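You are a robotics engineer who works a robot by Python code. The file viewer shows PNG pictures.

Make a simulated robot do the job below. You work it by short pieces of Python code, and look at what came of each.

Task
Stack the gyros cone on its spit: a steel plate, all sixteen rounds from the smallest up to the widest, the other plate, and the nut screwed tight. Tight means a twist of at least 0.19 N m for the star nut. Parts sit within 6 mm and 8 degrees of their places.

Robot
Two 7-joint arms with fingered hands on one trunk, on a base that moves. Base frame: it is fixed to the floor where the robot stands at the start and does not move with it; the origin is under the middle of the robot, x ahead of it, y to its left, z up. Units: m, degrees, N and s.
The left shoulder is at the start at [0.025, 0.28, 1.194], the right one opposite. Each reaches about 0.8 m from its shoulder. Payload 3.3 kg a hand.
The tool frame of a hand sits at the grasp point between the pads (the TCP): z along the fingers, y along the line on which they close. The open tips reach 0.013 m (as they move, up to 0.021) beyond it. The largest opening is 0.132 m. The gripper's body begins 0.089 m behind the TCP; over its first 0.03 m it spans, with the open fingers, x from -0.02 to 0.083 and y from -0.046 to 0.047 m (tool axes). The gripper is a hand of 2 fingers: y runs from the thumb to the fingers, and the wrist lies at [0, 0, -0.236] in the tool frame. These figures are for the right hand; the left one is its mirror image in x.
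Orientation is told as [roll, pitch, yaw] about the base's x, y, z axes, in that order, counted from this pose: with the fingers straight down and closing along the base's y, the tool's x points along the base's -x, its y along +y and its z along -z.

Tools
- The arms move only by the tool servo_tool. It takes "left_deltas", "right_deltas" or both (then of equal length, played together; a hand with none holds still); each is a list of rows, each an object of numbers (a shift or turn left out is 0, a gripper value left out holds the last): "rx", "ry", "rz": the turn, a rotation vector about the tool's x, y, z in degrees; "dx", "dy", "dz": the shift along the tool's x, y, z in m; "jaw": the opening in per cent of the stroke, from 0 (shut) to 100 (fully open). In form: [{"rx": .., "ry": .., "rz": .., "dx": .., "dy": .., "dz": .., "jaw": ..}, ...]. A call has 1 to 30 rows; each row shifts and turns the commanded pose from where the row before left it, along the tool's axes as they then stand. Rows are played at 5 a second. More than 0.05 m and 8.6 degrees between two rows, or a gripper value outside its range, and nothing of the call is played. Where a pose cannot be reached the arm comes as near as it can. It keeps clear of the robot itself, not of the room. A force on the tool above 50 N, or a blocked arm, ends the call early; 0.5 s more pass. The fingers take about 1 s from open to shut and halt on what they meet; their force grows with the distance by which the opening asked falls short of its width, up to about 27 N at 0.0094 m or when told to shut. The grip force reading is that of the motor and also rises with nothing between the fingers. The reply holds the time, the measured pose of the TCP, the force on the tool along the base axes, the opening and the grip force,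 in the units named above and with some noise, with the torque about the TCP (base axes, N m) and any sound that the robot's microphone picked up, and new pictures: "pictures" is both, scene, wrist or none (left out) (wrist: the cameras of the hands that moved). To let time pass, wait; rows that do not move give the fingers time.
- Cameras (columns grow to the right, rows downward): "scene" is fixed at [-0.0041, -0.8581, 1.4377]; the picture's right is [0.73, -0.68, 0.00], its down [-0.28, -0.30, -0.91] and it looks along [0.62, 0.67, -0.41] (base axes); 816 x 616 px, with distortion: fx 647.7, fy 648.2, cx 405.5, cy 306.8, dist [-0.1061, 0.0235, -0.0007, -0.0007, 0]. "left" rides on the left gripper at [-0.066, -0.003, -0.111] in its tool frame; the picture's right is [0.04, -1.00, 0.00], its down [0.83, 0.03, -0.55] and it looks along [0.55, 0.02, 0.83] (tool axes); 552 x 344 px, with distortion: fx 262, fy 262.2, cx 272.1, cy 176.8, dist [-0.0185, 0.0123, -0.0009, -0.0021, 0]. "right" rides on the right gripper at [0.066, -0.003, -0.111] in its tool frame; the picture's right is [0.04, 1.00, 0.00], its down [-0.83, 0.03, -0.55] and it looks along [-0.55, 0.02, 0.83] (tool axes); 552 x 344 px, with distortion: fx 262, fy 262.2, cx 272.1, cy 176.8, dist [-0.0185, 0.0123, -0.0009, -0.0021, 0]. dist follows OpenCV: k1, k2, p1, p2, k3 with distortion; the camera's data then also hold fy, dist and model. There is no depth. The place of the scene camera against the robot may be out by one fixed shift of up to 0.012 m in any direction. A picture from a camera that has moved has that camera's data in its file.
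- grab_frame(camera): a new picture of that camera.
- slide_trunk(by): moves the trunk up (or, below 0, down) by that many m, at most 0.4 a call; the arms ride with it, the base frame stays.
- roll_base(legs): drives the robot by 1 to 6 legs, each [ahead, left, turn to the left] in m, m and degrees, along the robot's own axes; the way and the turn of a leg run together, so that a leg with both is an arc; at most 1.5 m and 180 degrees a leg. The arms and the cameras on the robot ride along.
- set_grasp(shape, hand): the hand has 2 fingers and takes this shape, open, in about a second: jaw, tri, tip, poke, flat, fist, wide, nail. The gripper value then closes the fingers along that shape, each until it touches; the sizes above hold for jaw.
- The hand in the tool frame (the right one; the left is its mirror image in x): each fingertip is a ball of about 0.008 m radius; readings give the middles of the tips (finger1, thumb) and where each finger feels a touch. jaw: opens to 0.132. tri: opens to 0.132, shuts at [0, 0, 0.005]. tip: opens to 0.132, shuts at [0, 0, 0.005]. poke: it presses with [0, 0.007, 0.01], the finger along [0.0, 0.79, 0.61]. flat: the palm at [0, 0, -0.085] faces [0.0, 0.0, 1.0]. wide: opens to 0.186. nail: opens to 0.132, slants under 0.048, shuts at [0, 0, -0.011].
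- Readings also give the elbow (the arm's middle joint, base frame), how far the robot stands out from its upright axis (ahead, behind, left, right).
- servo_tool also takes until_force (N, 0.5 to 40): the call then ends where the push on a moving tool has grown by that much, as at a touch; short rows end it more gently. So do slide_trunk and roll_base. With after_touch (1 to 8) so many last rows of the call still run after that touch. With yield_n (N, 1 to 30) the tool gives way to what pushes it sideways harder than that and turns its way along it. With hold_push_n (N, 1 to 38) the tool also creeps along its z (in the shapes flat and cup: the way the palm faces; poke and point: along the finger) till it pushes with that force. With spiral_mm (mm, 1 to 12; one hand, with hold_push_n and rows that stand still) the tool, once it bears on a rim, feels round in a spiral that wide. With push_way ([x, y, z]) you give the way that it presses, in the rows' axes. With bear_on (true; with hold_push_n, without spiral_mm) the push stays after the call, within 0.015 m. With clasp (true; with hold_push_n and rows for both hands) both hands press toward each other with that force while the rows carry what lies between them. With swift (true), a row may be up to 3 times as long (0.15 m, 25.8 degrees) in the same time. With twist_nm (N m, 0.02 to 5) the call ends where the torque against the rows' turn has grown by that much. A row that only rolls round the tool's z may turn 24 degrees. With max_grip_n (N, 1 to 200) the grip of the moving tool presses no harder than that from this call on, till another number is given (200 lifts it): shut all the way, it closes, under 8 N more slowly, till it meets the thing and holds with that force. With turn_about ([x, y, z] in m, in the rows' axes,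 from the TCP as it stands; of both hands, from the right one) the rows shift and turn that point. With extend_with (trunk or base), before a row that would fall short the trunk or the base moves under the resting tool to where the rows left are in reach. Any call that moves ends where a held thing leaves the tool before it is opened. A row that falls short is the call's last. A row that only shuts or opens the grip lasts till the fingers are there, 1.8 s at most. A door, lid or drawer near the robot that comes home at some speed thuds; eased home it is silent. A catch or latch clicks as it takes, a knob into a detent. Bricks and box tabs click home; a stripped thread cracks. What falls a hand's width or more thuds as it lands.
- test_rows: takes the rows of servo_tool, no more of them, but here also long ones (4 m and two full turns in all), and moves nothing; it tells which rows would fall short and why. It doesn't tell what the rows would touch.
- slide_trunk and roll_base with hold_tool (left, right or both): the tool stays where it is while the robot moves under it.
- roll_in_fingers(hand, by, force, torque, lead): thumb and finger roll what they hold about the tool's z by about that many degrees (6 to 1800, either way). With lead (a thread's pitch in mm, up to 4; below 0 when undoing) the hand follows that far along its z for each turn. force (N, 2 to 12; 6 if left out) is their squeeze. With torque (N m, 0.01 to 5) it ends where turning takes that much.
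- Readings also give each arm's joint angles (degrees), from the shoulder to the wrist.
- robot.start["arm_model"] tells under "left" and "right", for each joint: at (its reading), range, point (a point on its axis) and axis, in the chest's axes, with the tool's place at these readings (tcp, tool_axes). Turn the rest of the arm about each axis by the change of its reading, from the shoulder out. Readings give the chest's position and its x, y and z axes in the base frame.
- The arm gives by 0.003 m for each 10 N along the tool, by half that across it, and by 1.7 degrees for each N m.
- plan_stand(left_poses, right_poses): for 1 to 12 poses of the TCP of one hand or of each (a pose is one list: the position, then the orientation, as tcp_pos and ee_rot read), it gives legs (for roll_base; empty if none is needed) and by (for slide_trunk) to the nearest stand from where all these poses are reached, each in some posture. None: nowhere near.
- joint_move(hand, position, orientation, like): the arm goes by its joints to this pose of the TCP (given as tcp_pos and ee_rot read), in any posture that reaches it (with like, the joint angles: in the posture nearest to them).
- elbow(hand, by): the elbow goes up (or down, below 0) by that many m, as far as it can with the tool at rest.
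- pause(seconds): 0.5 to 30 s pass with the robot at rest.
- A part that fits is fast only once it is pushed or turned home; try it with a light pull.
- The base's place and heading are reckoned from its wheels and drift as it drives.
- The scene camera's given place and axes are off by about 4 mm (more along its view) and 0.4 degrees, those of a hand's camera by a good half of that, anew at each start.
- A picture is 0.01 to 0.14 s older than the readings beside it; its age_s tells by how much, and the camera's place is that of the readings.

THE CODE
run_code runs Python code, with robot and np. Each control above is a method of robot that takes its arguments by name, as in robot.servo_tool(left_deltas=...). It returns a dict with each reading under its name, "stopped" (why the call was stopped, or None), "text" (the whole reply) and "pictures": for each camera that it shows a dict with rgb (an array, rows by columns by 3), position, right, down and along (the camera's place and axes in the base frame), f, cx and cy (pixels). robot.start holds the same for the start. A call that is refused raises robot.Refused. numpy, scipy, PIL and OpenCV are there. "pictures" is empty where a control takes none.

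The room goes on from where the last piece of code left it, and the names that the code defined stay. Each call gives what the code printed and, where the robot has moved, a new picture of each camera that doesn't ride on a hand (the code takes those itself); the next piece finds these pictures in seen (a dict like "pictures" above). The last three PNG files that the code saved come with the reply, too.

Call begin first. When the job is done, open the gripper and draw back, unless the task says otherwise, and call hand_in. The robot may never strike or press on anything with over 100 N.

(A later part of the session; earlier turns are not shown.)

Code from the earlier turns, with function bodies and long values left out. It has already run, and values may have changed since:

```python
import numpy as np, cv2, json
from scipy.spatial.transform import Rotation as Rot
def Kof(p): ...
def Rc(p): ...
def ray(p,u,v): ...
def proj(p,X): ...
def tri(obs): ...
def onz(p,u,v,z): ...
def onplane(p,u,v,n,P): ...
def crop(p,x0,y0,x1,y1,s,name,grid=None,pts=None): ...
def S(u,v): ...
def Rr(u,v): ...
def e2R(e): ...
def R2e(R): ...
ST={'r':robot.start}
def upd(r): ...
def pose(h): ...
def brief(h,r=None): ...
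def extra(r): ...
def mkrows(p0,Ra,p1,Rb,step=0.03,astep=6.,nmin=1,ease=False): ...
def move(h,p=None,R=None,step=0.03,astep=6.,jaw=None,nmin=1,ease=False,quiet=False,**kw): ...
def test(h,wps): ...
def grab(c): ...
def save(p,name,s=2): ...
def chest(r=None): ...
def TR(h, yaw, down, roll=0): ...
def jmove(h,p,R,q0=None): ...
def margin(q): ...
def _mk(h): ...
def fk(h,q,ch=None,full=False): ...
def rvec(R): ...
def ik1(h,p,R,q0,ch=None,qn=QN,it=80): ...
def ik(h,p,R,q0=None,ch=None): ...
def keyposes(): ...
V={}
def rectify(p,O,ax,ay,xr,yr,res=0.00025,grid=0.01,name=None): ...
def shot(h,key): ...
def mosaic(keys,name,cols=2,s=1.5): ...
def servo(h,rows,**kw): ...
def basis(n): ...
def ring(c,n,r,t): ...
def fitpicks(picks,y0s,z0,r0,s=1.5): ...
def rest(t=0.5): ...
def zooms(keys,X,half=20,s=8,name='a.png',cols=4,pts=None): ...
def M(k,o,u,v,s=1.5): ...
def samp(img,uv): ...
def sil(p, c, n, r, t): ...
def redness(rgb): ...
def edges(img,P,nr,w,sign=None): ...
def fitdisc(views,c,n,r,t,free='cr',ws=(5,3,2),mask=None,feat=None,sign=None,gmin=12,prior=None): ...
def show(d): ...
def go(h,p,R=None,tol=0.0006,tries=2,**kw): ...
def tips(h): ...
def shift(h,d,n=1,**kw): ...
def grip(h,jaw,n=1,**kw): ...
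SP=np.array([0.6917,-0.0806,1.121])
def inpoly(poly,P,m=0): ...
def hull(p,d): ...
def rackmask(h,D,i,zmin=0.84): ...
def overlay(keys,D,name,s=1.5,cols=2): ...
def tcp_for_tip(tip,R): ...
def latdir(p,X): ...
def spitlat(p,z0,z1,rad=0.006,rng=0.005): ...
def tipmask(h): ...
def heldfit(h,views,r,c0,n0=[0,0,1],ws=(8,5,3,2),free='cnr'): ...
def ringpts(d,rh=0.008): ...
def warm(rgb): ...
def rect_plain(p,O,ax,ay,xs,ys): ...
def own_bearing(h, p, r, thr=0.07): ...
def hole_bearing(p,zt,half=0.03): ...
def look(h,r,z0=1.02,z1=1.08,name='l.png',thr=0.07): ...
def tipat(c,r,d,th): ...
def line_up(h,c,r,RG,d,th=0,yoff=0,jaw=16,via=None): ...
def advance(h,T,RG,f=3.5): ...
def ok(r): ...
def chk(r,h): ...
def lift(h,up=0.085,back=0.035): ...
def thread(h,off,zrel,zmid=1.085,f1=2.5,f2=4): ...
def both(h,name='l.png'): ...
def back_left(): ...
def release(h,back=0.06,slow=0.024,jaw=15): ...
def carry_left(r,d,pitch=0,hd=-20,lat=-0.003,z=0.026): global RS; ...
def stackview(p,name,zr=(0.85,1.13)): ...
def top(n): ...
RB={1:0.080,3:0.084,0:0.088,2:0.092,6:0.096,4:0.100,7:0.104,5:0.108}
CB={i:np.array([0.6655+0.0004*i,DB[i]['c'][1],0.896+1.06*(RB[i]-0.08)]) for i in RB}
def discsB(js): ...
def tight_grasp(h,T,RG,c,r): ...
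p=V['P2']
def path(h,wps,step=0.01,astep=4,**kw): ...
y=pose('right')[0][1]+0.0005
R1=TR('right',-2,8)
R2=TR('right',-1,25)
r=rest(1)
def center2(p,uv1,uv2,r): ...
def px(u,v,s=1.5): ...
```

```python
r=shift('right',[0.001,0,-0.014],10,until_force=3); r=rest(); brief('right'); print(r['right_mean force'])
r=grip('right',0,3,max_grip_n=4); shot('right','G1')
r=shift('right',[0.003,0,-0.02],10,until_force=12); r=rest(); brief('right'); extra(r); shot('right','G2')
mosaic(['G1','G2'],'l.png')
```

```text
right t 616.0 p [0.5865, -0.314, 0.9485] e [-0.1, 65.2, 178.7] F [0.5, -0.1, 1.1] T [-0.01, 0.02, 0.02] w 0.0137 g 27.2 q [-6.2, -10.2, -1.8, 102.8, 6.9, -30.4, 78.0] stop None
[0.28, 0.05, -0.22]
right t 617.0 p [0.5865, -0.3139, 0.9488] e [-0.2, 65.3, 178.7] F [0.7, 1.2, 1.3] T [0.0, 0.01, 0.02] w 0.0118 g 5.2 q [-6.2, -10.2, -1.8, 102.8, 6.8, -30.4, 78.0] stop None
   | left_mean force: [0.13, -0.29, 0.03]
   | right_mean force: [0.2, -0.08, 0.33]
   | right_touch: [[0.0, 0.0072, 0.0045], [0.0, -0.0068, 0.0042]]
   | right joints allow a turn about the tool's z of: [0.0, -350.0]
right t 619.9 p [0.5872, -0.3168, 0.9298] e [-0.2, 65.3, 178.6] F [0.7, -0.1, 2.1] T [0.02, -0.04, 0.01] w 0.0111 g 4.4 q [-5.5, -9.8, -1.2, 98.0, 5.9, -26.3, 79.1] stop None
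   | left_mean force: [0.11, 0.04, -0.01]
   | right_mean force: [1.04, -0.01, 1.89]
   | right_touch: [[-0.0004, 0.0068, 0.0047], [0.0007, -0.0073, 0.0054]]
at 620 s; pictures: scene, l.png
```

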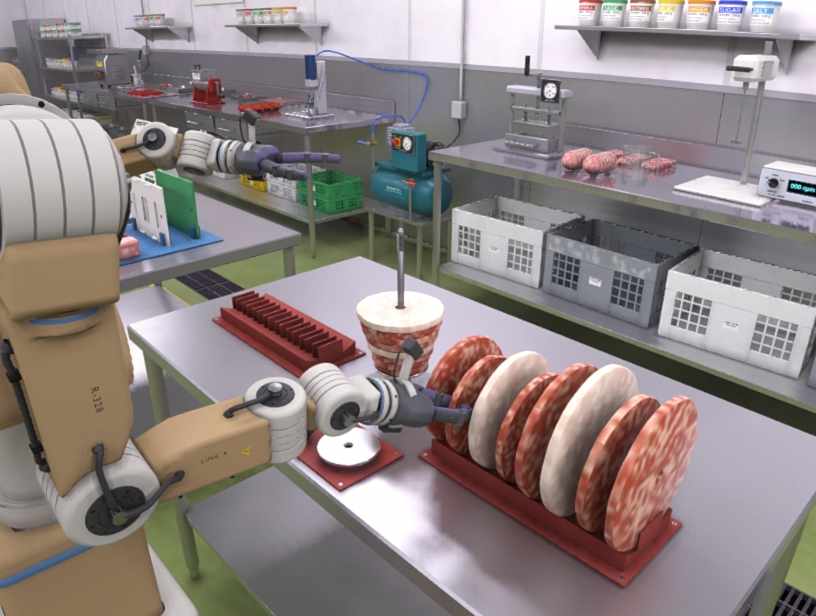

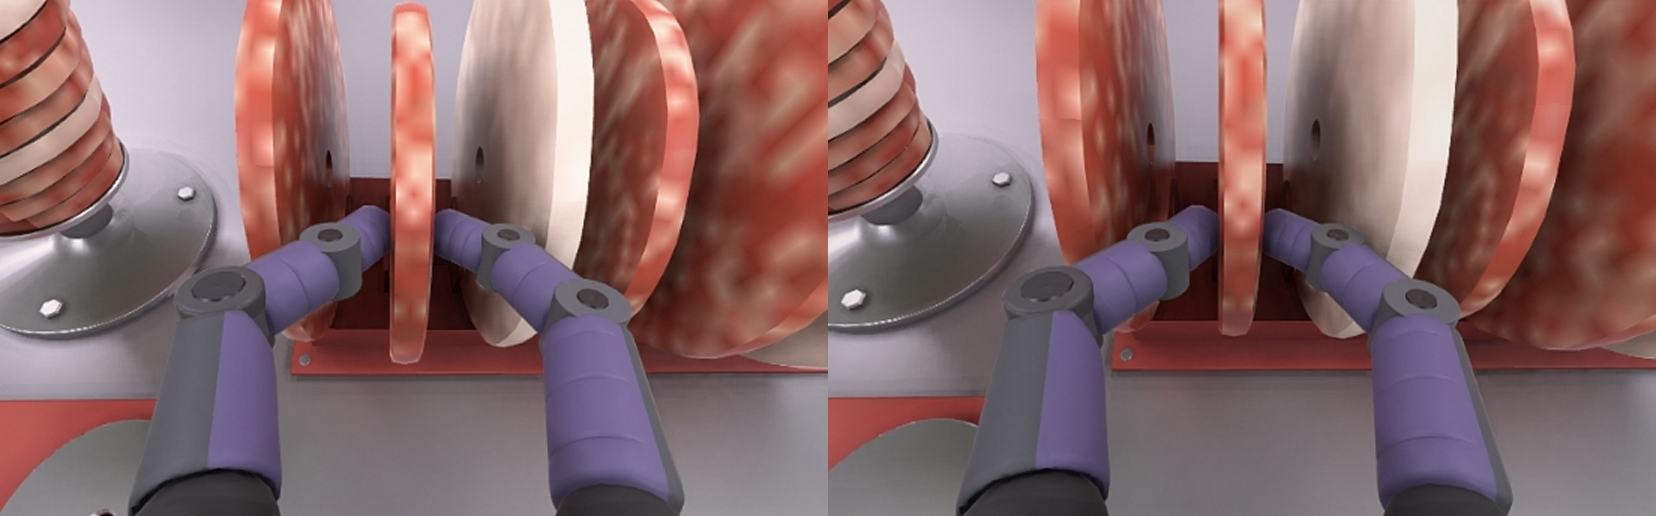

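```python
def on_slope(p,uv,r,rv):
    o,d=ray(p,*uv); d2=d[[0,2]]/np.linalg.norm(d[[0,2]]); n=np.array([-d2[1],d2[0]]); n*=np.sign(n[0])
    m=np.array([np.sin(np.radians(22)),np.cos(np.radians(22))])
    return np.linalg.solve(np.array([n,m]),[n@o[[0,2]]+rv,m@np.array([0.665,0.811])+r])
for k,uv in (('G1',px(405,362)),('G2',px(1235-828,335))):
    c=on_slope(V[k],uv,0.080,0.082); O,R=V[k]['tcp']; t=(O+R[:,2]*0.0045)[[0,2]]; print(c,t,np.linalg.norm(c-t))
print(center2(V['G1'],px(410,2),px(405,362),0.082))
```

```text
[0.6468 0.9046] [0.5906 0.9469] 0.07037309701577892
[0.6584 0.8999] [0.5913 0.9279] 0.07271850144781486
[ 0.6469 -0.317   0.9045]
at 620 s; pictures: none, as the robot has not moved
```

```python
grip('right',0,4,max_grip_n=27)
p,R=pose('right'); y=-0.3158; R2=TR('right',0,30)
r=path('right',[([0.583,y,0.96],R),([0.57,y,1.005],R2)],step=0.006,until_force=8); chk(r,'right')
r=rest(0.7); brief('right'); print(r['right_mean force']); shot('right','G1')
chk(move('right',[0.49,y,1.0],R2,step=0.01,ease=True),'right'); rest(1); shot('right','G2')
mosaic(['G1','G2'],'l.png')
```

```text
right t 620.7 p [0.5896, -0.316, 0.9291] e [-0.2, 65.3, 178.6] F [0.1, 0.9, 0.3] T [-0.02, -0.05, 0.0] w 0.0105 g 26.9 q [-5.6, -9.7, -1.2, 98.0, 5.9, -26.2, 79.2] stop None
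   | left_mean force: [0.09, 0.06, -0.26]
   | right_mean force: [0.88, -0.09, 1.37]
   | right_touch: [[0.0, 0.0073, 0.0046], [0.0001, -0.0056, 0.0046]]
   | right joints allow a turn about the tool's z of: [0.0, -360.0]
right t 625.0 p [0.5685, -0.315, 1.0037] e [0.0, 59.6, -179.7] F [0.2, -0.2, -3.5] T [0.0, 0.15, 0.0] w 0.0105 g 27.1 q [-4.9, -8.4, -6.8, 117.9, 15.7, -52.1, 72.7] stop None
[0.26, -0.06, -3.08]
right t 627.7 p [0.4912, -0.3164, 1.0003] e [0.2, 60.0, -180.0] F [0.5, 0.9, -2.9] T [-0.02, 0.14, -0.04] w 0.0104 g 27.4 q [-21.6, -8.6, -9.8, 130.8, 16.7, -47.6, 70.4] stop None
   | right_touch: [[0.0005, 0.007, 0.0043], [0.0, -0.0065, 0.0032]]
   | right joints allow a turn about the tool's z of: [10.0, -250.0]
at 629 s; pictures: scene, l.png
```

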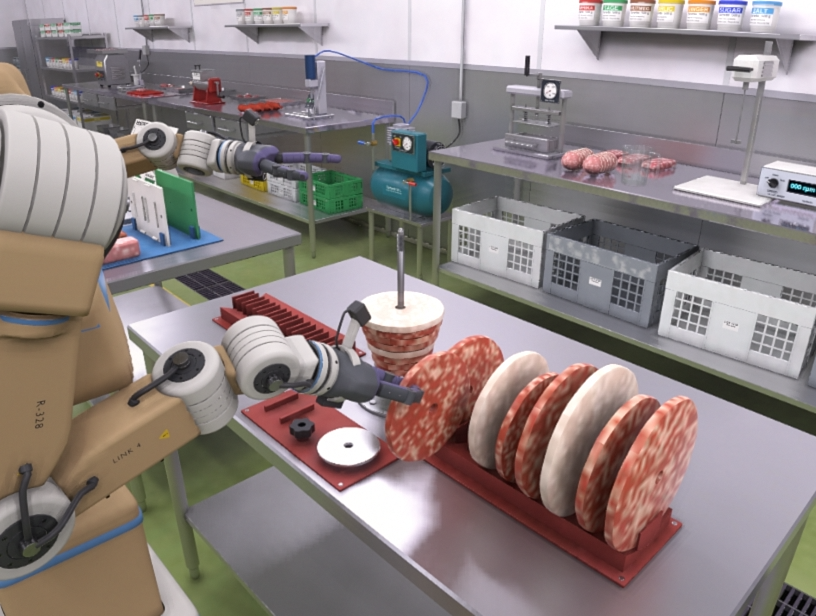

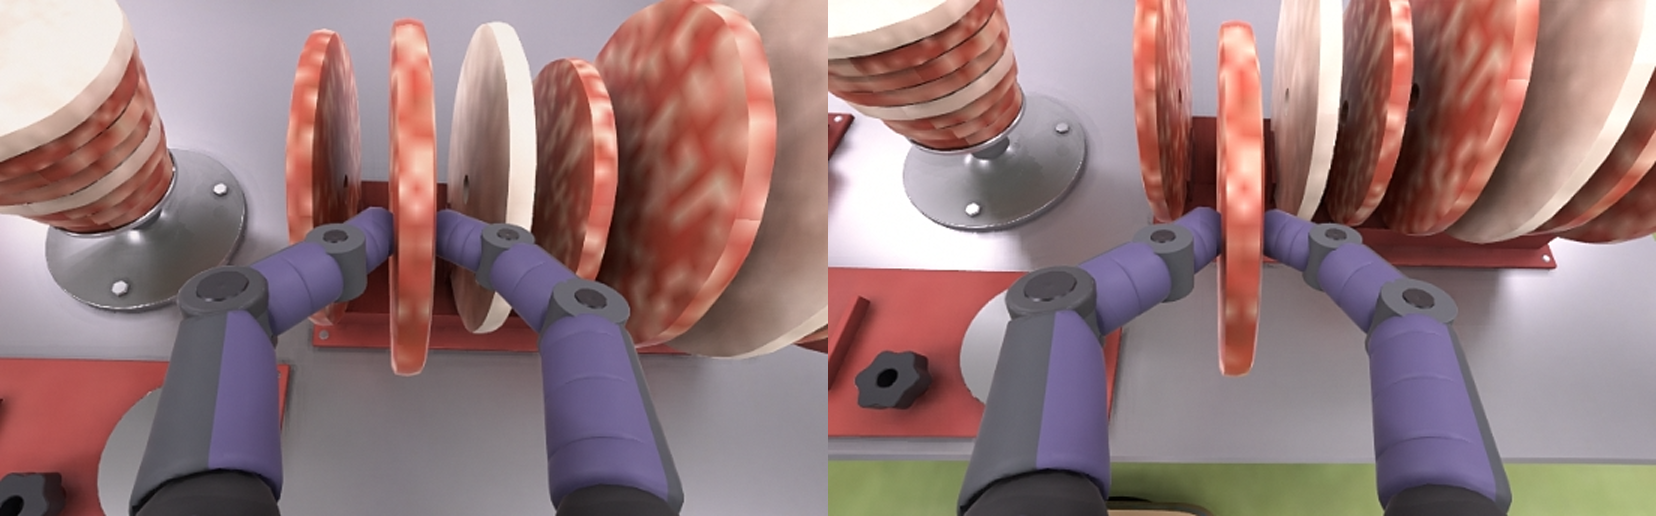

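```python
def ends(p,u0=None):
    # top and bottom ends of the edge-on round in its own hand camera
    w=cv2.GaussianBlur(warm(p['rgb']),(0,0),0.7); out=[]
    col=np.array([w[v,int(round(u0-0.03*(v-160)))-3:int(round(u0-0.03*(v-160)))+4].max() for v in range(344)])
    return col
c=center2(V['G2'],px(1237-828,22),px(1236-828,376),0.082); p,R=pose('right'); t=tips('right').mean(0); print(c,t,c-t,np.linalg.norm((c-t)[[0,2]]))
dC=c-p
chk(move('right',np.array([0.534,y,0.895])-dC*[1,0,1],R,step=0.008,until_force=3),'right')
r=shift('right',[0,0,-0.018],12,until_force=3); r=rest(); brief('right'); print(r['right_mean force'])
shot('right','G1'); V['sc']=grab('scene'); crop(V['sc'],340,330,540,520,4,'a.png'); save(V['G1'],'l.png',1.5)
```

```text
[ 0.5402 -0.3165  0.9458] [ 0.4936 -0.317   0.9986] [ 0.0466  0.0005 -0.0529] 0.07046992017961004
right t 631.1 p [0.4835, -0.3156, 0.9505] e [0.2, 59.9, -180.0] F [-0.5, 0.1, -2.1] T [-0.02, 0.16, -0.01] w 0.0105 g 27.2 q [-24.3, -5.4, -9.0, 122.0, 12.1, -36.7, 78.2] stop None
   | right_touch: [[0.0005, 0.0072, 0.0036], [0.0002, -0.0054, 0.0041]]
   | right joints allow a turn about the tool's z of: [30.0, -270.0]
STOPPED stopped in row 12 (right hand): the force on the tool changed by as much as was asked; the commanded pose now lies on the row's line, as far along as the tool got
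right t 634.6 p [0.4849, -0.3159, 0.9344] e [0.2, 59.9, -180.0] F [-0.7, 0.5, -1.9] T [-0.02, 0.16, -0.01] w 0.0106 g 27.4 q [-24.1, -5.0, -8.7, 118.5, 11.3, -33.5, 79.6] stop None
[-0.12, 0.11, -1.77]
at 635 s; pictures: scene, a.png, l.png
```

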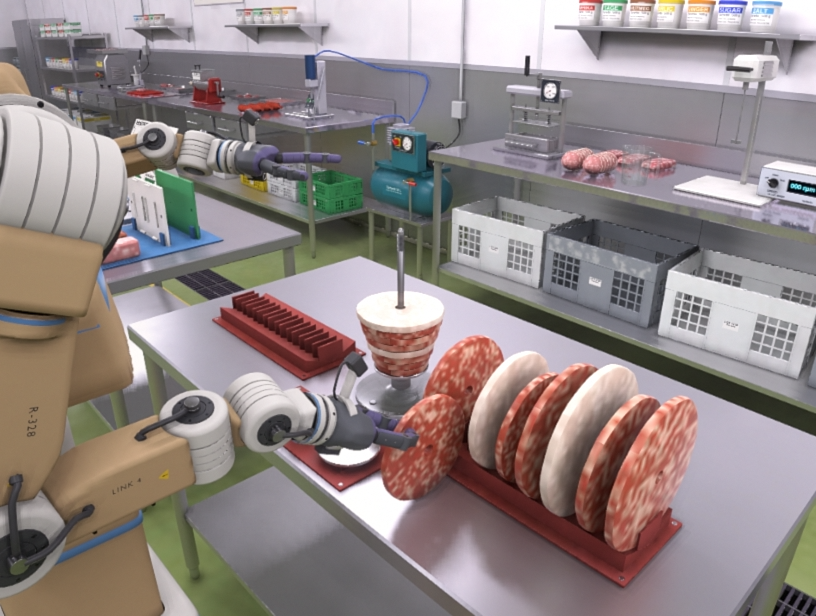

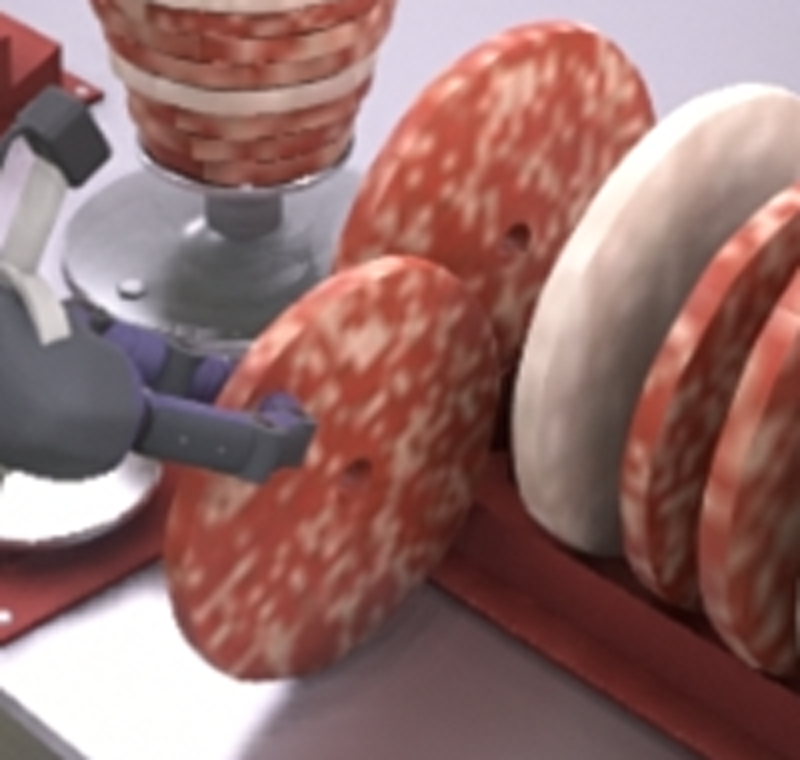

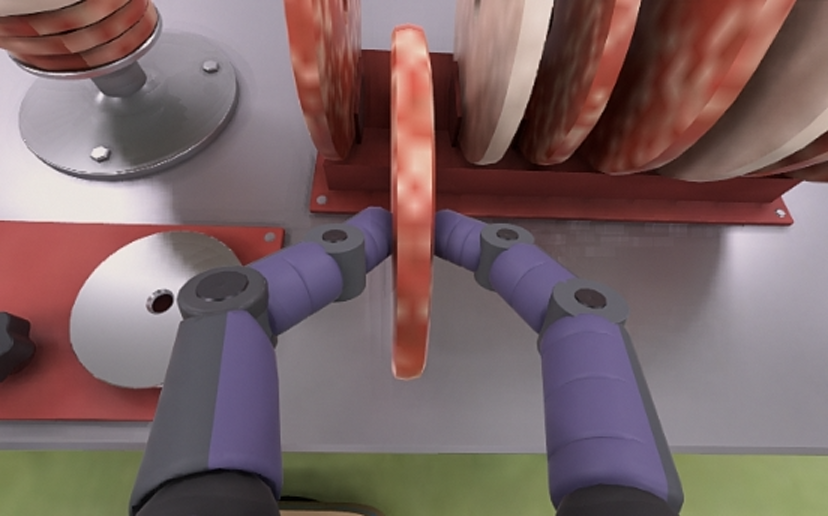

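```python
shift('right',[0.002,0,-0.002],2)
r=grip('right',0,3,max_grip_n=3)
r=shift('right',[0.019,0,-0.021],14,until_force=10); r=rest(); brief('right'); extra(r); shot('right','G2')
V['sc']=grab('scene'); crop(V['sc'],340,330,540,520,4,'a.png'); save(V['G2'],'l.png',1.5)
```

```text
right t 636.4 p [0.4858, -0.3151, 0.9346] e [0.1, 60.3, -180.1] F [-0.7, 0.9, 4.0] T [-0.02, 0.01, 0.01] w 0.0101 g 4.0 q [-23.8, -4.9, -8.5, 118.0, 10.9, -33.0, 80.1] stop None
   | left_mean force: [-0.1, 0.03, -0.05]
   | right_mean force: [-1.15, 0.05, 4.39]
   | right_touch: [[0.0003, 0.006, 0.0037], [-0.0001, -0.0074, 0.0052]]
   | right joints allow a turn about the tool's z of: [20.0, -280.0]
right t 640.1 p [0.5053, -0.3157, 0.9142] e [0.1, 60.3, 180.0] F [-2.5, -0.4, 2.1] T [0.01, -0.02, 0.01] w 0.0114 g 3.3 q [-19.9, -4.6, -7.6, 111.0, 9.8, -30.2, 81.9] stop None
   | left_mean force: [0.14, 0.1, 0.05]
   | right_mean force: [-3.55, -0.14, 3.31]
   | right_touch: [[0.0006, 0.0069, 0.0035], [-0.0005, -0.0075, 0.0053]]
at 640 s; pictures: scene, a.png, l.png
```

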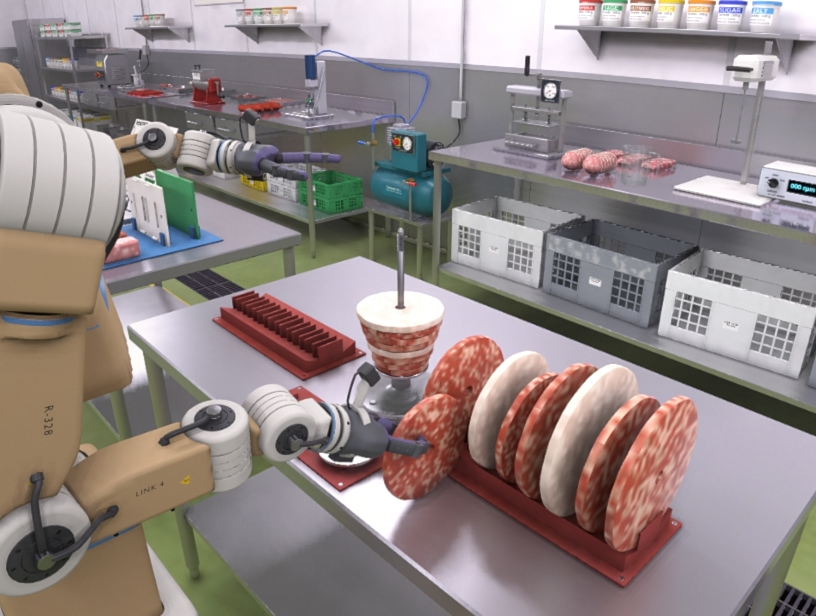

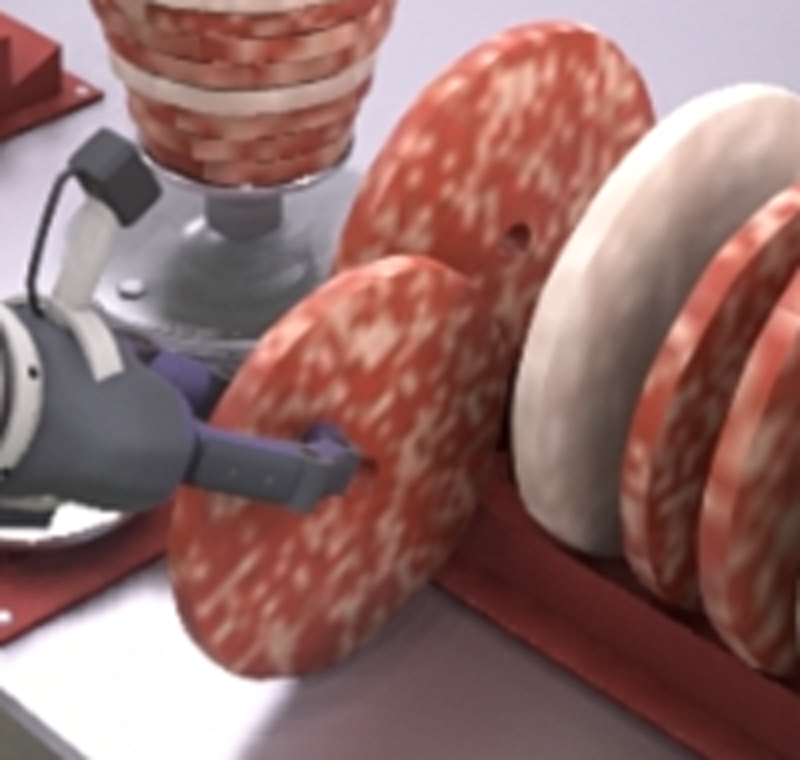

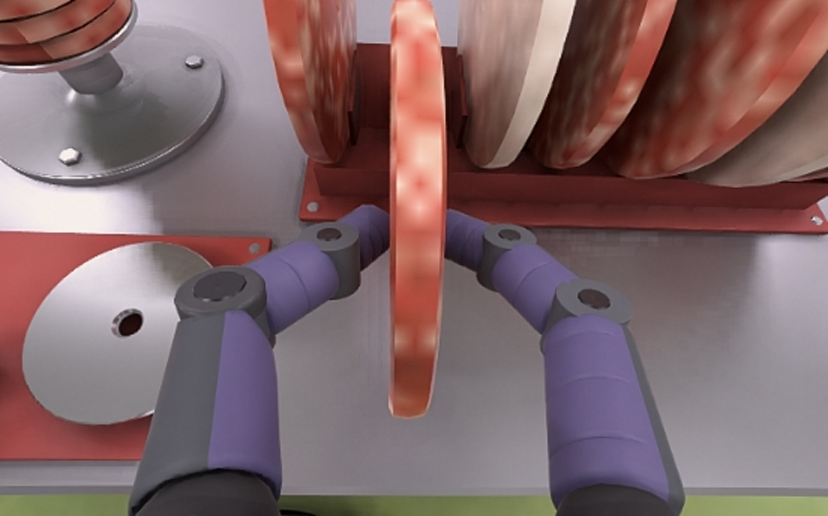

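```python
grip('right',0,4,max_grip_n=27)
def Rz(a): return Rot.from_euler('z',a,degrees=True).as_matrix()
def Rx(a): return Rot.from_euler('x',a,degrees=True).as_matrix()
def cyl_dist(P,c,n,r,t):
    d=P-c; a=d@n; rad=np.linalg.norm(d-np.outer(a,n),axis=1); return np.hypot(np.maximum(np.abs(a)-t/2,0),np.maximum(rad-r,0))
def clearance(h,wps,cT,r,inrack,nstack):
    q=np.array(ST['r'][h+'_joint angles']); p0,Ra=pose(h); out=[]
    obs={'B%d'%j:(CB[j],np.array([0,1.,0]),RB[j],0.0137) for j in inrack}
    obs['spit']=(SP*[1,1,0]+[0,0,1.0],np.array([0,0,1.]),0.006,0.242)
    obs['stack']=(SP*[1,1,0]+[0,0,(0.867+top(nstack))/2],np.array([0,0,1.]),0.044+0.004*nstack+0.003,top(nstack)-0.867)
    for p,R in wps:
        best={}; bestarm={}
        for s in (0.33,0.66,1):
            pp=p0+(np.array(p)-p0)*s; RR=Ra@Rot.from_rotvec(Rot.from_matrix(Ra.T@R).as_rotvec()*s).as_matrix()
            c=pp+RR@cT; P=np.vstack([ring(c,RR[:,1],r*k,0.0137) for k in (1,.66,.33)])
            q,e1,e2=ik1(h,pp,RR,q,it=25,qn=q)
            pts=fk(h,q,None,True)[2]; A=np.array([pts[3]*(1-u)+pts[4]*u for u in (0,.33,.66,1)]+[pts[5],pts[6],pp-RR[:,2]*0.12])
            for k,o in obs.items():
                best[k]=min(best.get(k,9),cyl_dist(P,*o).min()); bestarm[k]=min(bestarm.get(k,9),cyl_dist(A,*o).min()-0.06)
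        k=min(best,key=best.get); k2=min(bestarm,key=bestarm.get)
        print(np.array(p).round(3),q.round(0),e1,e2,'round:',k,'%.3f'%best[k],'arm:',k2,'%.3f'%bestarm[k2],'tors %.3f'%abs(np.cross(RR@(cT-[0,0,.0045]),[0,0,1])@RR[:,1]))
        p0,Ra=np.array(p,float),R
def plan_carry(cT,down,y,zl,hd=25,pitch=4,zh=0.032,x1=0.51):
    Rl=TR('right',0,down); w=[]
    w.append(([x1+0.01,y,zl-0.13],Rl)); w.append(([0.58,y,zl],TR('right',0,min(down,22)))); Rl=w[-1][1]; dn=min(down,22)
    Rf=TR('right',hd,-pitch,-90); pf=SP+[0,0,zh]-(Rf@cT)*[1,1,0]
    p1=np.array([0.58,y,zl]); p2=np.array([0.59,max(y,-0.40)*0.5+0.5*(-0.21),max(zl,1.17)])
    for s in (0.25,0.5,0.75,1): w.append((p1+(p2-p1)*s,Rz((dn+10)*s)@Rx(-90*s)@Rl))
    w.append((np.r_[pf[:2]+[-0.025,-0.04],1.17],Rf)); w.append((pf,Rf)); return w
p,R=pose('right'); cT=R.T@(np.array([0.535,p[1],0.880])-p); print(cT)
W=plan_carry(cT,30,-0.316,1.14); clearance('right',W,cT,0.082,[0,2,3,4,5,6,7],8)
test('right',W);
```

```text
right t 640.9 p [0.5059, -0.3157, 0.9139] e [0.1, 60.3, 180.0] F [-0.4, 0.2, 2.8] T [-0.03, 0.01, 0.0] w 0.0113 g 27.3 q [-19.8, -4.6, -7.6, 110.9, 9.9, -30.1, 81.8] stop None
   | left_mean force: [0.13, 0.21, 0.15]
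   | right_mean force: [-1.87, 0.29, 2.49]
   | right_touch: [[-0.0004, 0.0067, 0.004], [-0.0001, -0.0065, 0.0031]]
   | right joints allow a turn about the tool's z of: [20.0, -290.0]
[-0.015  -0.0001  0.0421]
[ 0.52  -0.316  1.01 ] [-14. -11.  -7. 127.  15. -51.  69.] 0.0 0.0 round: B2 0.030 arm: B2 0.129 tors 0.025
[ 0.58  -0.316  1.14 ] [  9. -20. -10. 131.  46. -64.  35.] 0.0 0.0 round: B2 0.030 arm: B2 0.158 tors 0.029
[ 0.582 -0.303  1.148] [  9. -20. -14. 130.  50. -60.  10.] 0.0 0.0 round: B2 0.045 arm: B2 0.192 tors 0.027
[ 0.585 -0.29   1.155] [  6. -12. -20. 129.  41. -54.   4.] 0.0 0.0 round: B2 0.055 arm: B2 0.196 tors 0.021
[ 0.587 -0.276  1.162] [  4.   2. -24. 128.  30. -46.   5.] 0.0 0.0 round: B2 0.084 arm: B0 0.190 tors 0.011
[ 0.59  -0.263  1.17 ] [  4.  15. -27. 125.  21. -34.   4.] 0.0 0.0 round: spit 0.118 arm: B0 0.181 tors 0.000
[ 0.622 -0.125  1.17 ] [ 18.   9. -39. 106.  14. -24.  12.] 0.0 0.0 round: spit 0.048 arm: spit 0.140 tors 0.001
[ 0.647 -0.085  1.153] [ 22.   2. -42.  93.  16. -18.  10.] 0.0 0.0 round: spit 0.033 arm: spit 0.098 tors 0.001
every row is in reach
right fingertips at the last pose, as now bent (base frame): [[0.651, -0.084, 1.164], [0.651, -0.084, 1.141]]
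at 641 s; pictures: scene
```

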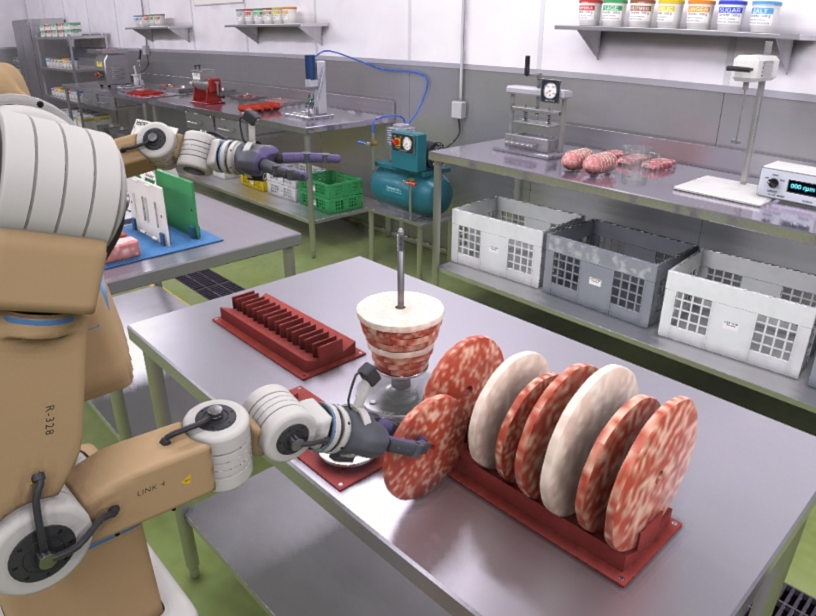

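```python
chk(shift('right',[-0.003,0,0.012],3),'right')
chk(path('right',W[:2],step=0.018,astep=4),'right'); brief('right')
chk(path('right',W[2:6],step=0.02,astep=6),'right'); brief('right')
chk(move('right',*W[6],step=0.02,ease=True),'right')
chk(move('right',*W[7],step=0.012,ease=True),'right')
off=look('right',0.082,1.02,1.07)
```

```text
right t 645.5 p [0.5807, -0.3161, 1.139] e [-0.1, 67.6, -180.0] F [1.2, 0.2, -3.8] T [0.01, 0.1, -0.01] w 0.0114 g 27.2 q [11.1, -8.0, -20.2, 131.7, 59.8, -65.4, 37.5] stop None
right t 649.2 p [0.5889, -0.265, 1.1716] e [90.3, 0.2, -79.8] F [0.4, -0.7, -3.3] T [0.07, 0.12, 0.01] w 0.0113 g 26.7 q [9.4, 24.1, -39.4, 126.1, 33.2, -35.3, 6.7] stop None
right t 651.7 p [0.6229, -0.1229, 1.1694] e [94.0, -0.1, -65.4] F [0.0, 0.4, -2.7] T [0.03, 0.1, -0.01] w 0.0113 g 27.5 q [21.4, 12.7, -47.0, 107.1, 21.0, -25.4, 14.4] stop None
   | right_touch: [[0.0005, 0.0071, 0.0046], [0.0002, -0.0062, 0.0041]]
   | right joints allow a turn about the tool's z of: [140.0, -210.0]
right t 653.6 p [0.6472, -0.0851, 1.154] e [93.7, 0.1, -64.8] F [0.3, 0.2, -3.2] T [-0.04, 0.12, 0.02] w 0.0106 g 27.2 q [25.1, 5.7, -48.3, 94.9, 20.8, -20.5, 14.3] stop None
   | right_touch: [[0.0002, 0.0075, 0.0039], [0.0005, -0.0065, 0.0043]]
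   | right joints allow a turn about the tool's z of: [80.0, -250.0]
own: spit -0.5 round 0.4 [-0.6  0.4] [False, True] r 81.5 | obs: spit -0.5 hole -1.0 z 1.1588 sc 0.80 | off mm [-1.  1.]
at 654 s; pictures: scene, l.png
```

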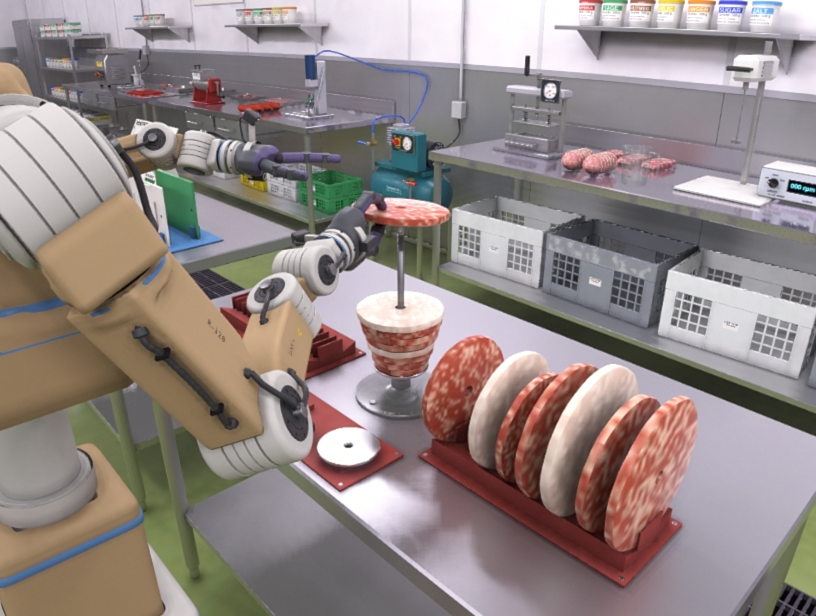

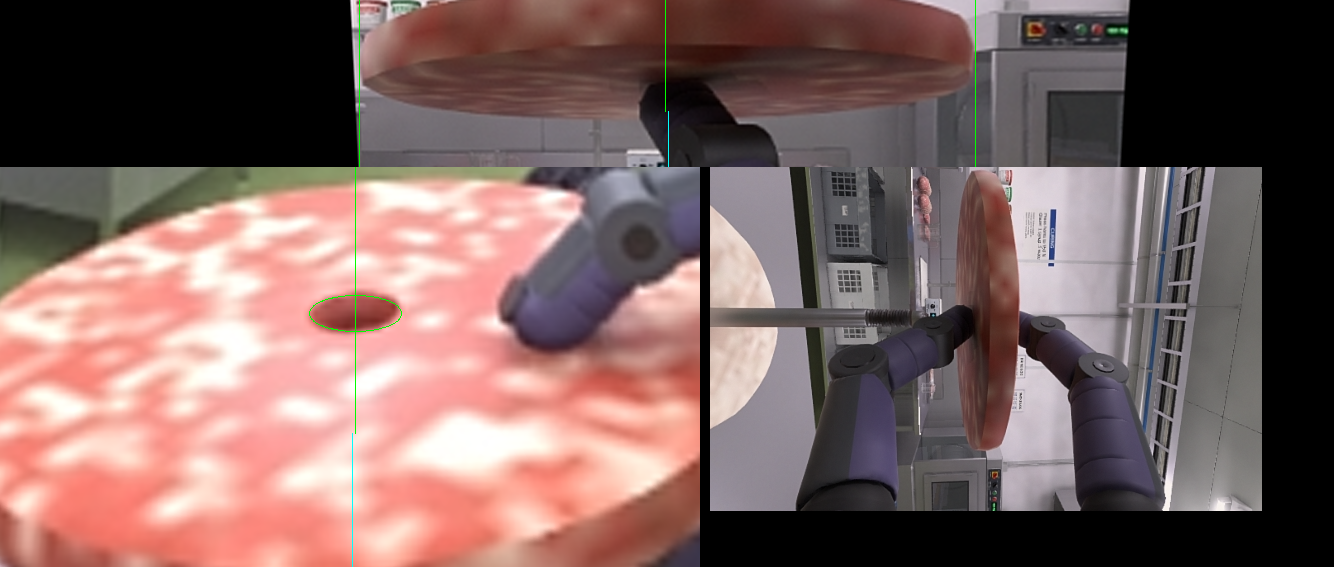

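```python
def release2(h,s,back=0.035,jaw=15,slope=0.62):
    r=servo(h,[dict(jaw=jaw),dict(),dict()]); print('  rel',r.get(h+'_touch'),r[h+'_ft_force'])
    p,R=pose(h); a=-R[:,2]*[1,1,0]; a/=np.linalg.norm(a)
    s1=max(s-0.002,0.001); p1=p+a*s1-[0,0,slope*s1]
    r=path(h,[(p1,R),(p1+a*0.016,R)],step=0.003,until_force=12); brief(h); extra(r)
    if ok(r): r=move(h,p1+a*(0.016+back),R,step=0.01,quiet=True); extra(r)
    return ok(r)
if thread('right',off,top(8)+0.064):
    both('right','a.png')
    release2('right',0.040)
    both('right')
```

```text
right t 658.7 p [0.648, -0.0867, 1.0841] e [93.7, -0.2, -64.8] F [-0.4, 0.0, -2.4] T [0.0, 0.14, -0.02] w 0.0111 g 27.4 q [22.5, 5.0, -50.4, 82.5, 22.6, -6.9, 17.0] stop None
right t 660.9 p [0.6474, -0.0848, 1.041] e [93.4, 0.4, -64.7] F [-0.2, 0.1, -2.6] T [0.0, 0.1, -0.02] w 0.0111 g 27.2 q [21.5, 2.6, -50.2, 72.4, 22.8, 1.7, 18.9] stop None
  rel [None, [-0.0015, -0.0101, 0.008]] [-0.7, -0.7, -1.0]
right t 667.4 p [0.5976, -0.107, 1.0194] e [93.6, 0.2, -64.8] F [-0.7, -0.5, -0.2] T [0.0, -0.01, 0.02] w 0.019 g 0.1 q [13.0, 7.9, -51.5, 80.8, 25.4, 3.9, 16.9] stop None
   | right joints allow a turn about the tool's z of: [140.0, -240.0]
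   | right joints allow a turn about the tool's z of: [180.0, -220.0]
at 669 s; pictures: scene, a.png, l.png
```

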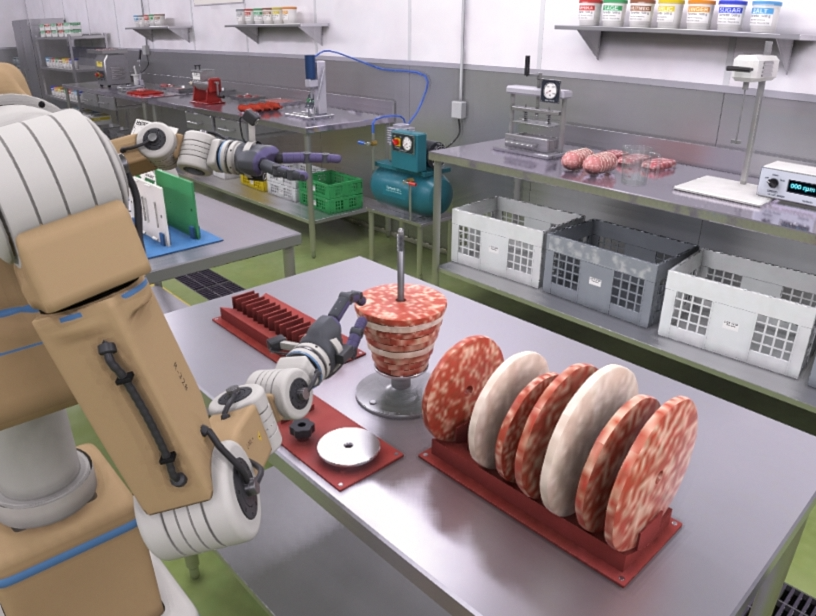

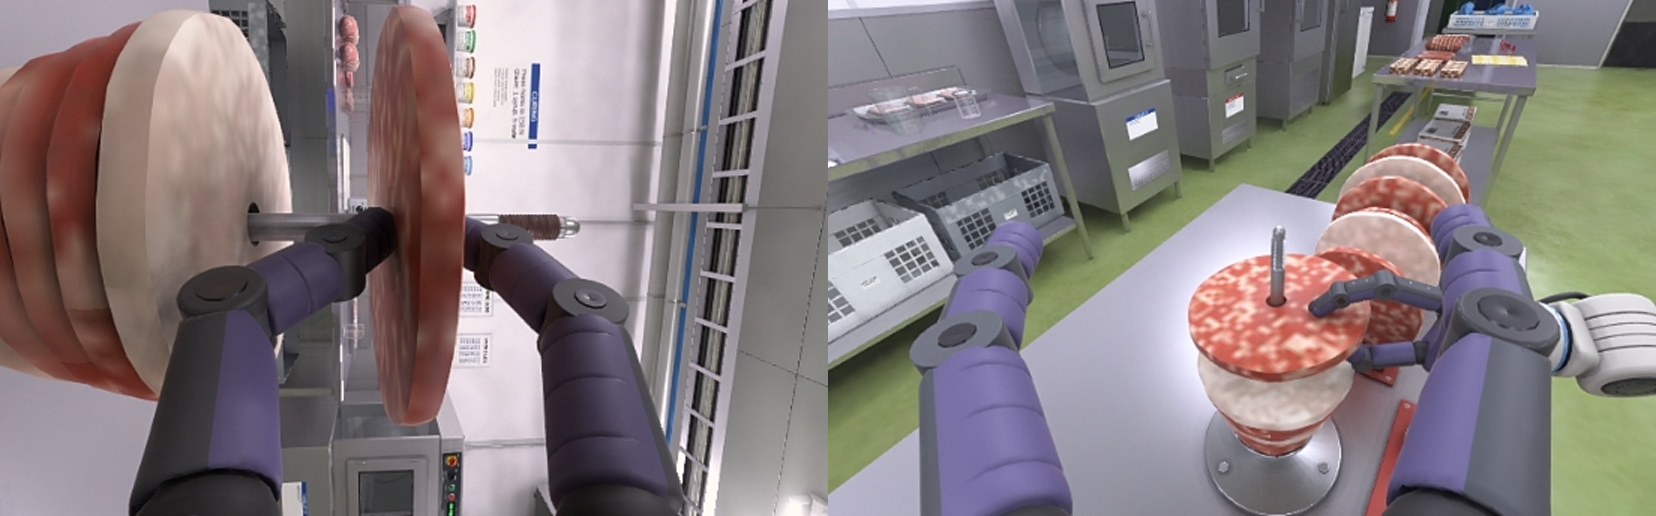

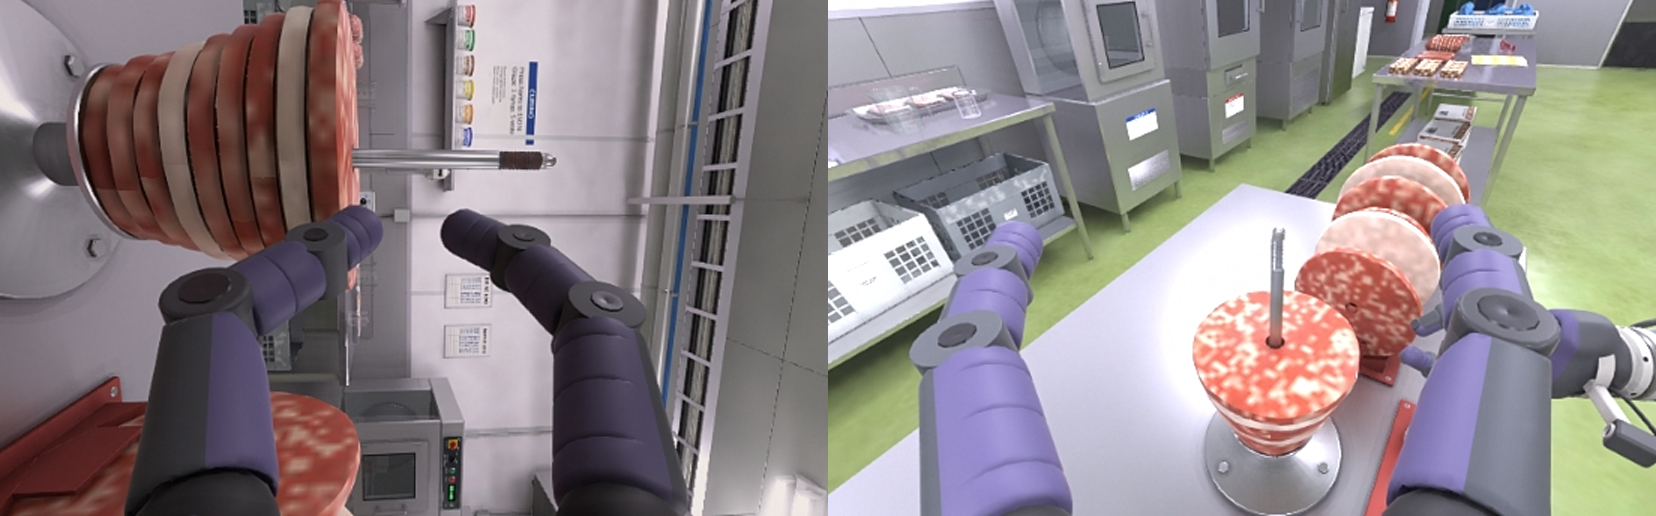

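```python
def back_right(y=-0.32):
    p,R=pose('right')
    chk(move('right',[0.54,-0.18,max(p[2],1.06)],TR('right',15,0,-90),quiet=True),'right')
    chk(move('right',[0.55,max(y,-0.36),1.05],TR('right',0,12,0),astep=7.5,quiet=True),'right')
    if y<-0.40: chk(move('right',[0.53,y,1.04],TR('right',0,12,0),quiet=True),'right')
back_right(-0.36)
i=2; RG=TR('right',0,25); T=line_up('right',CB[i],RB[i],RG,0.025,58,-0.001,jaw=16)
overlay(['G'],discsB((0,2,3)),'a.png',2)
```

```text
right t 677.4 p [0.5922, -0.3609, 0.9829] e [0.5, 65.2, -179.9] F [-0.7, -0.1, -0.4] T [0.01, -0.02, 0.0] w 0.0206 g 0.2 q [0.0, 23.4, -24.3, 109.0, 17.6, -40.7, 109.1] stop None
at 678 s; pictures: scene, a.png
```

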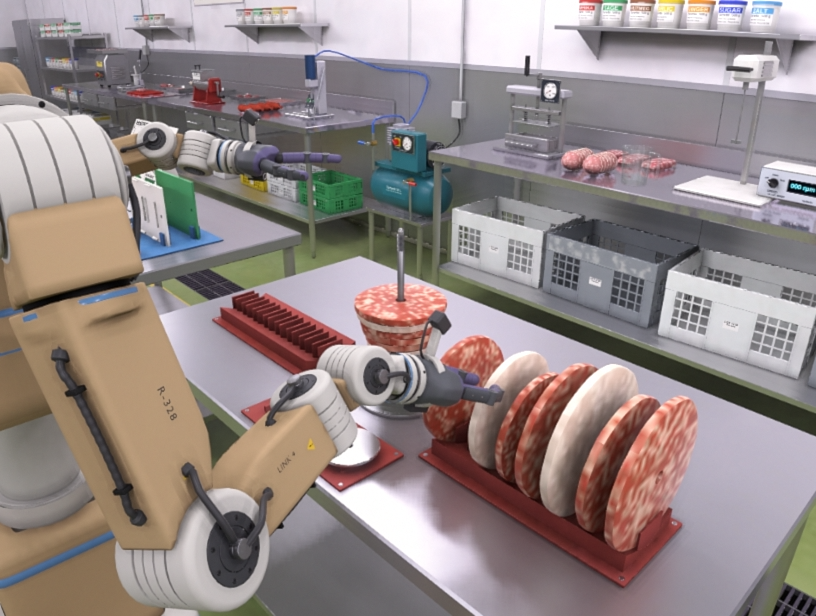

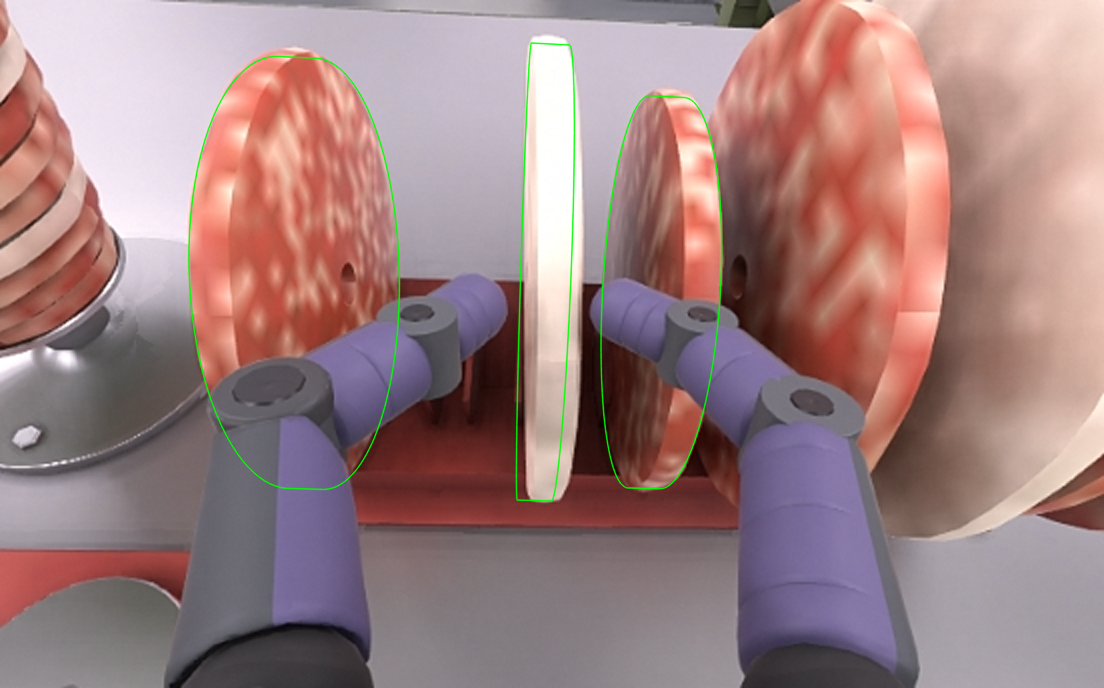

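```python
r=advance('right',T+[0,-0.0005,0],RG)
grip('right',0,4,max_grip_n=27); P0,R=pose('right'); shot('right','G1')
chk(shift('right',[0,0,0.058],10,until_force=10),'right'); r=rest(); print(r['right_mean force'],r['right_ft_torque'])
go('right',[P0[0],-0.3143,P0[2]+0.058],RG,step=0.008,tol=0.0007); shot('right','G2')
mosaic(['G1','G2'],'l.png'); crop(V['G2'],230,100,330,260,7,'a.png');
```

```text
right t 681.0 p [0.6269, -0.3612, 0.9677] e [-0.3, 64.7, -180.0] F [0.2, -0.6, 0.3] T [-0.03, 0.0, -0.03] w 0.0206 g 0.0 q [6.4, 22.1, -24.4, 99.2, 12.5, -37.6, 113.4] stop None
   [[-0.0013, 0.0437, -0.0122], None] left to go [-0.0002 -0.0004 -0.0003]
right t 682.6 p [0.6274, -0.3613, 0.9675] e [-0.3, 64.7, -179.9] F [1.0, 0.2, 0.7] T [-0.02, 0.03, 0.01] w 0.0109 g 27.2 q [6.4, 22.1, -24.4, 99.1, 12.5, -37.6, 113.4] stop None
   | left_mean force: [-0.08, 0.04, 0.07]
   | right_mean force: [0.44, 0.02, 0.19]
   | right_touch: [[-0.0001, 0.007, 0.0035], [-0.0002, -0.0078, 0.0043]]
   | right joints allow a turn about the tool's z of: [90.0, -360.0]
[-0.32, -0.25, -3.39] [-0.01, 0.13, 0.0]
right t 687.9 p [0.6274, -0.3141, 1.0261] e [-0.3, 65.0, -180.1] F [-0.7, 0.0, -3.1] T [0.0, 0.08, -0.02] w 0.0109 g 27.0 q [11.0, 17.5, -30.4, 107.9, 23.8, -50.4, 102.8] stop None
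at 688 s; pictures: scene, l.png, a.png
```

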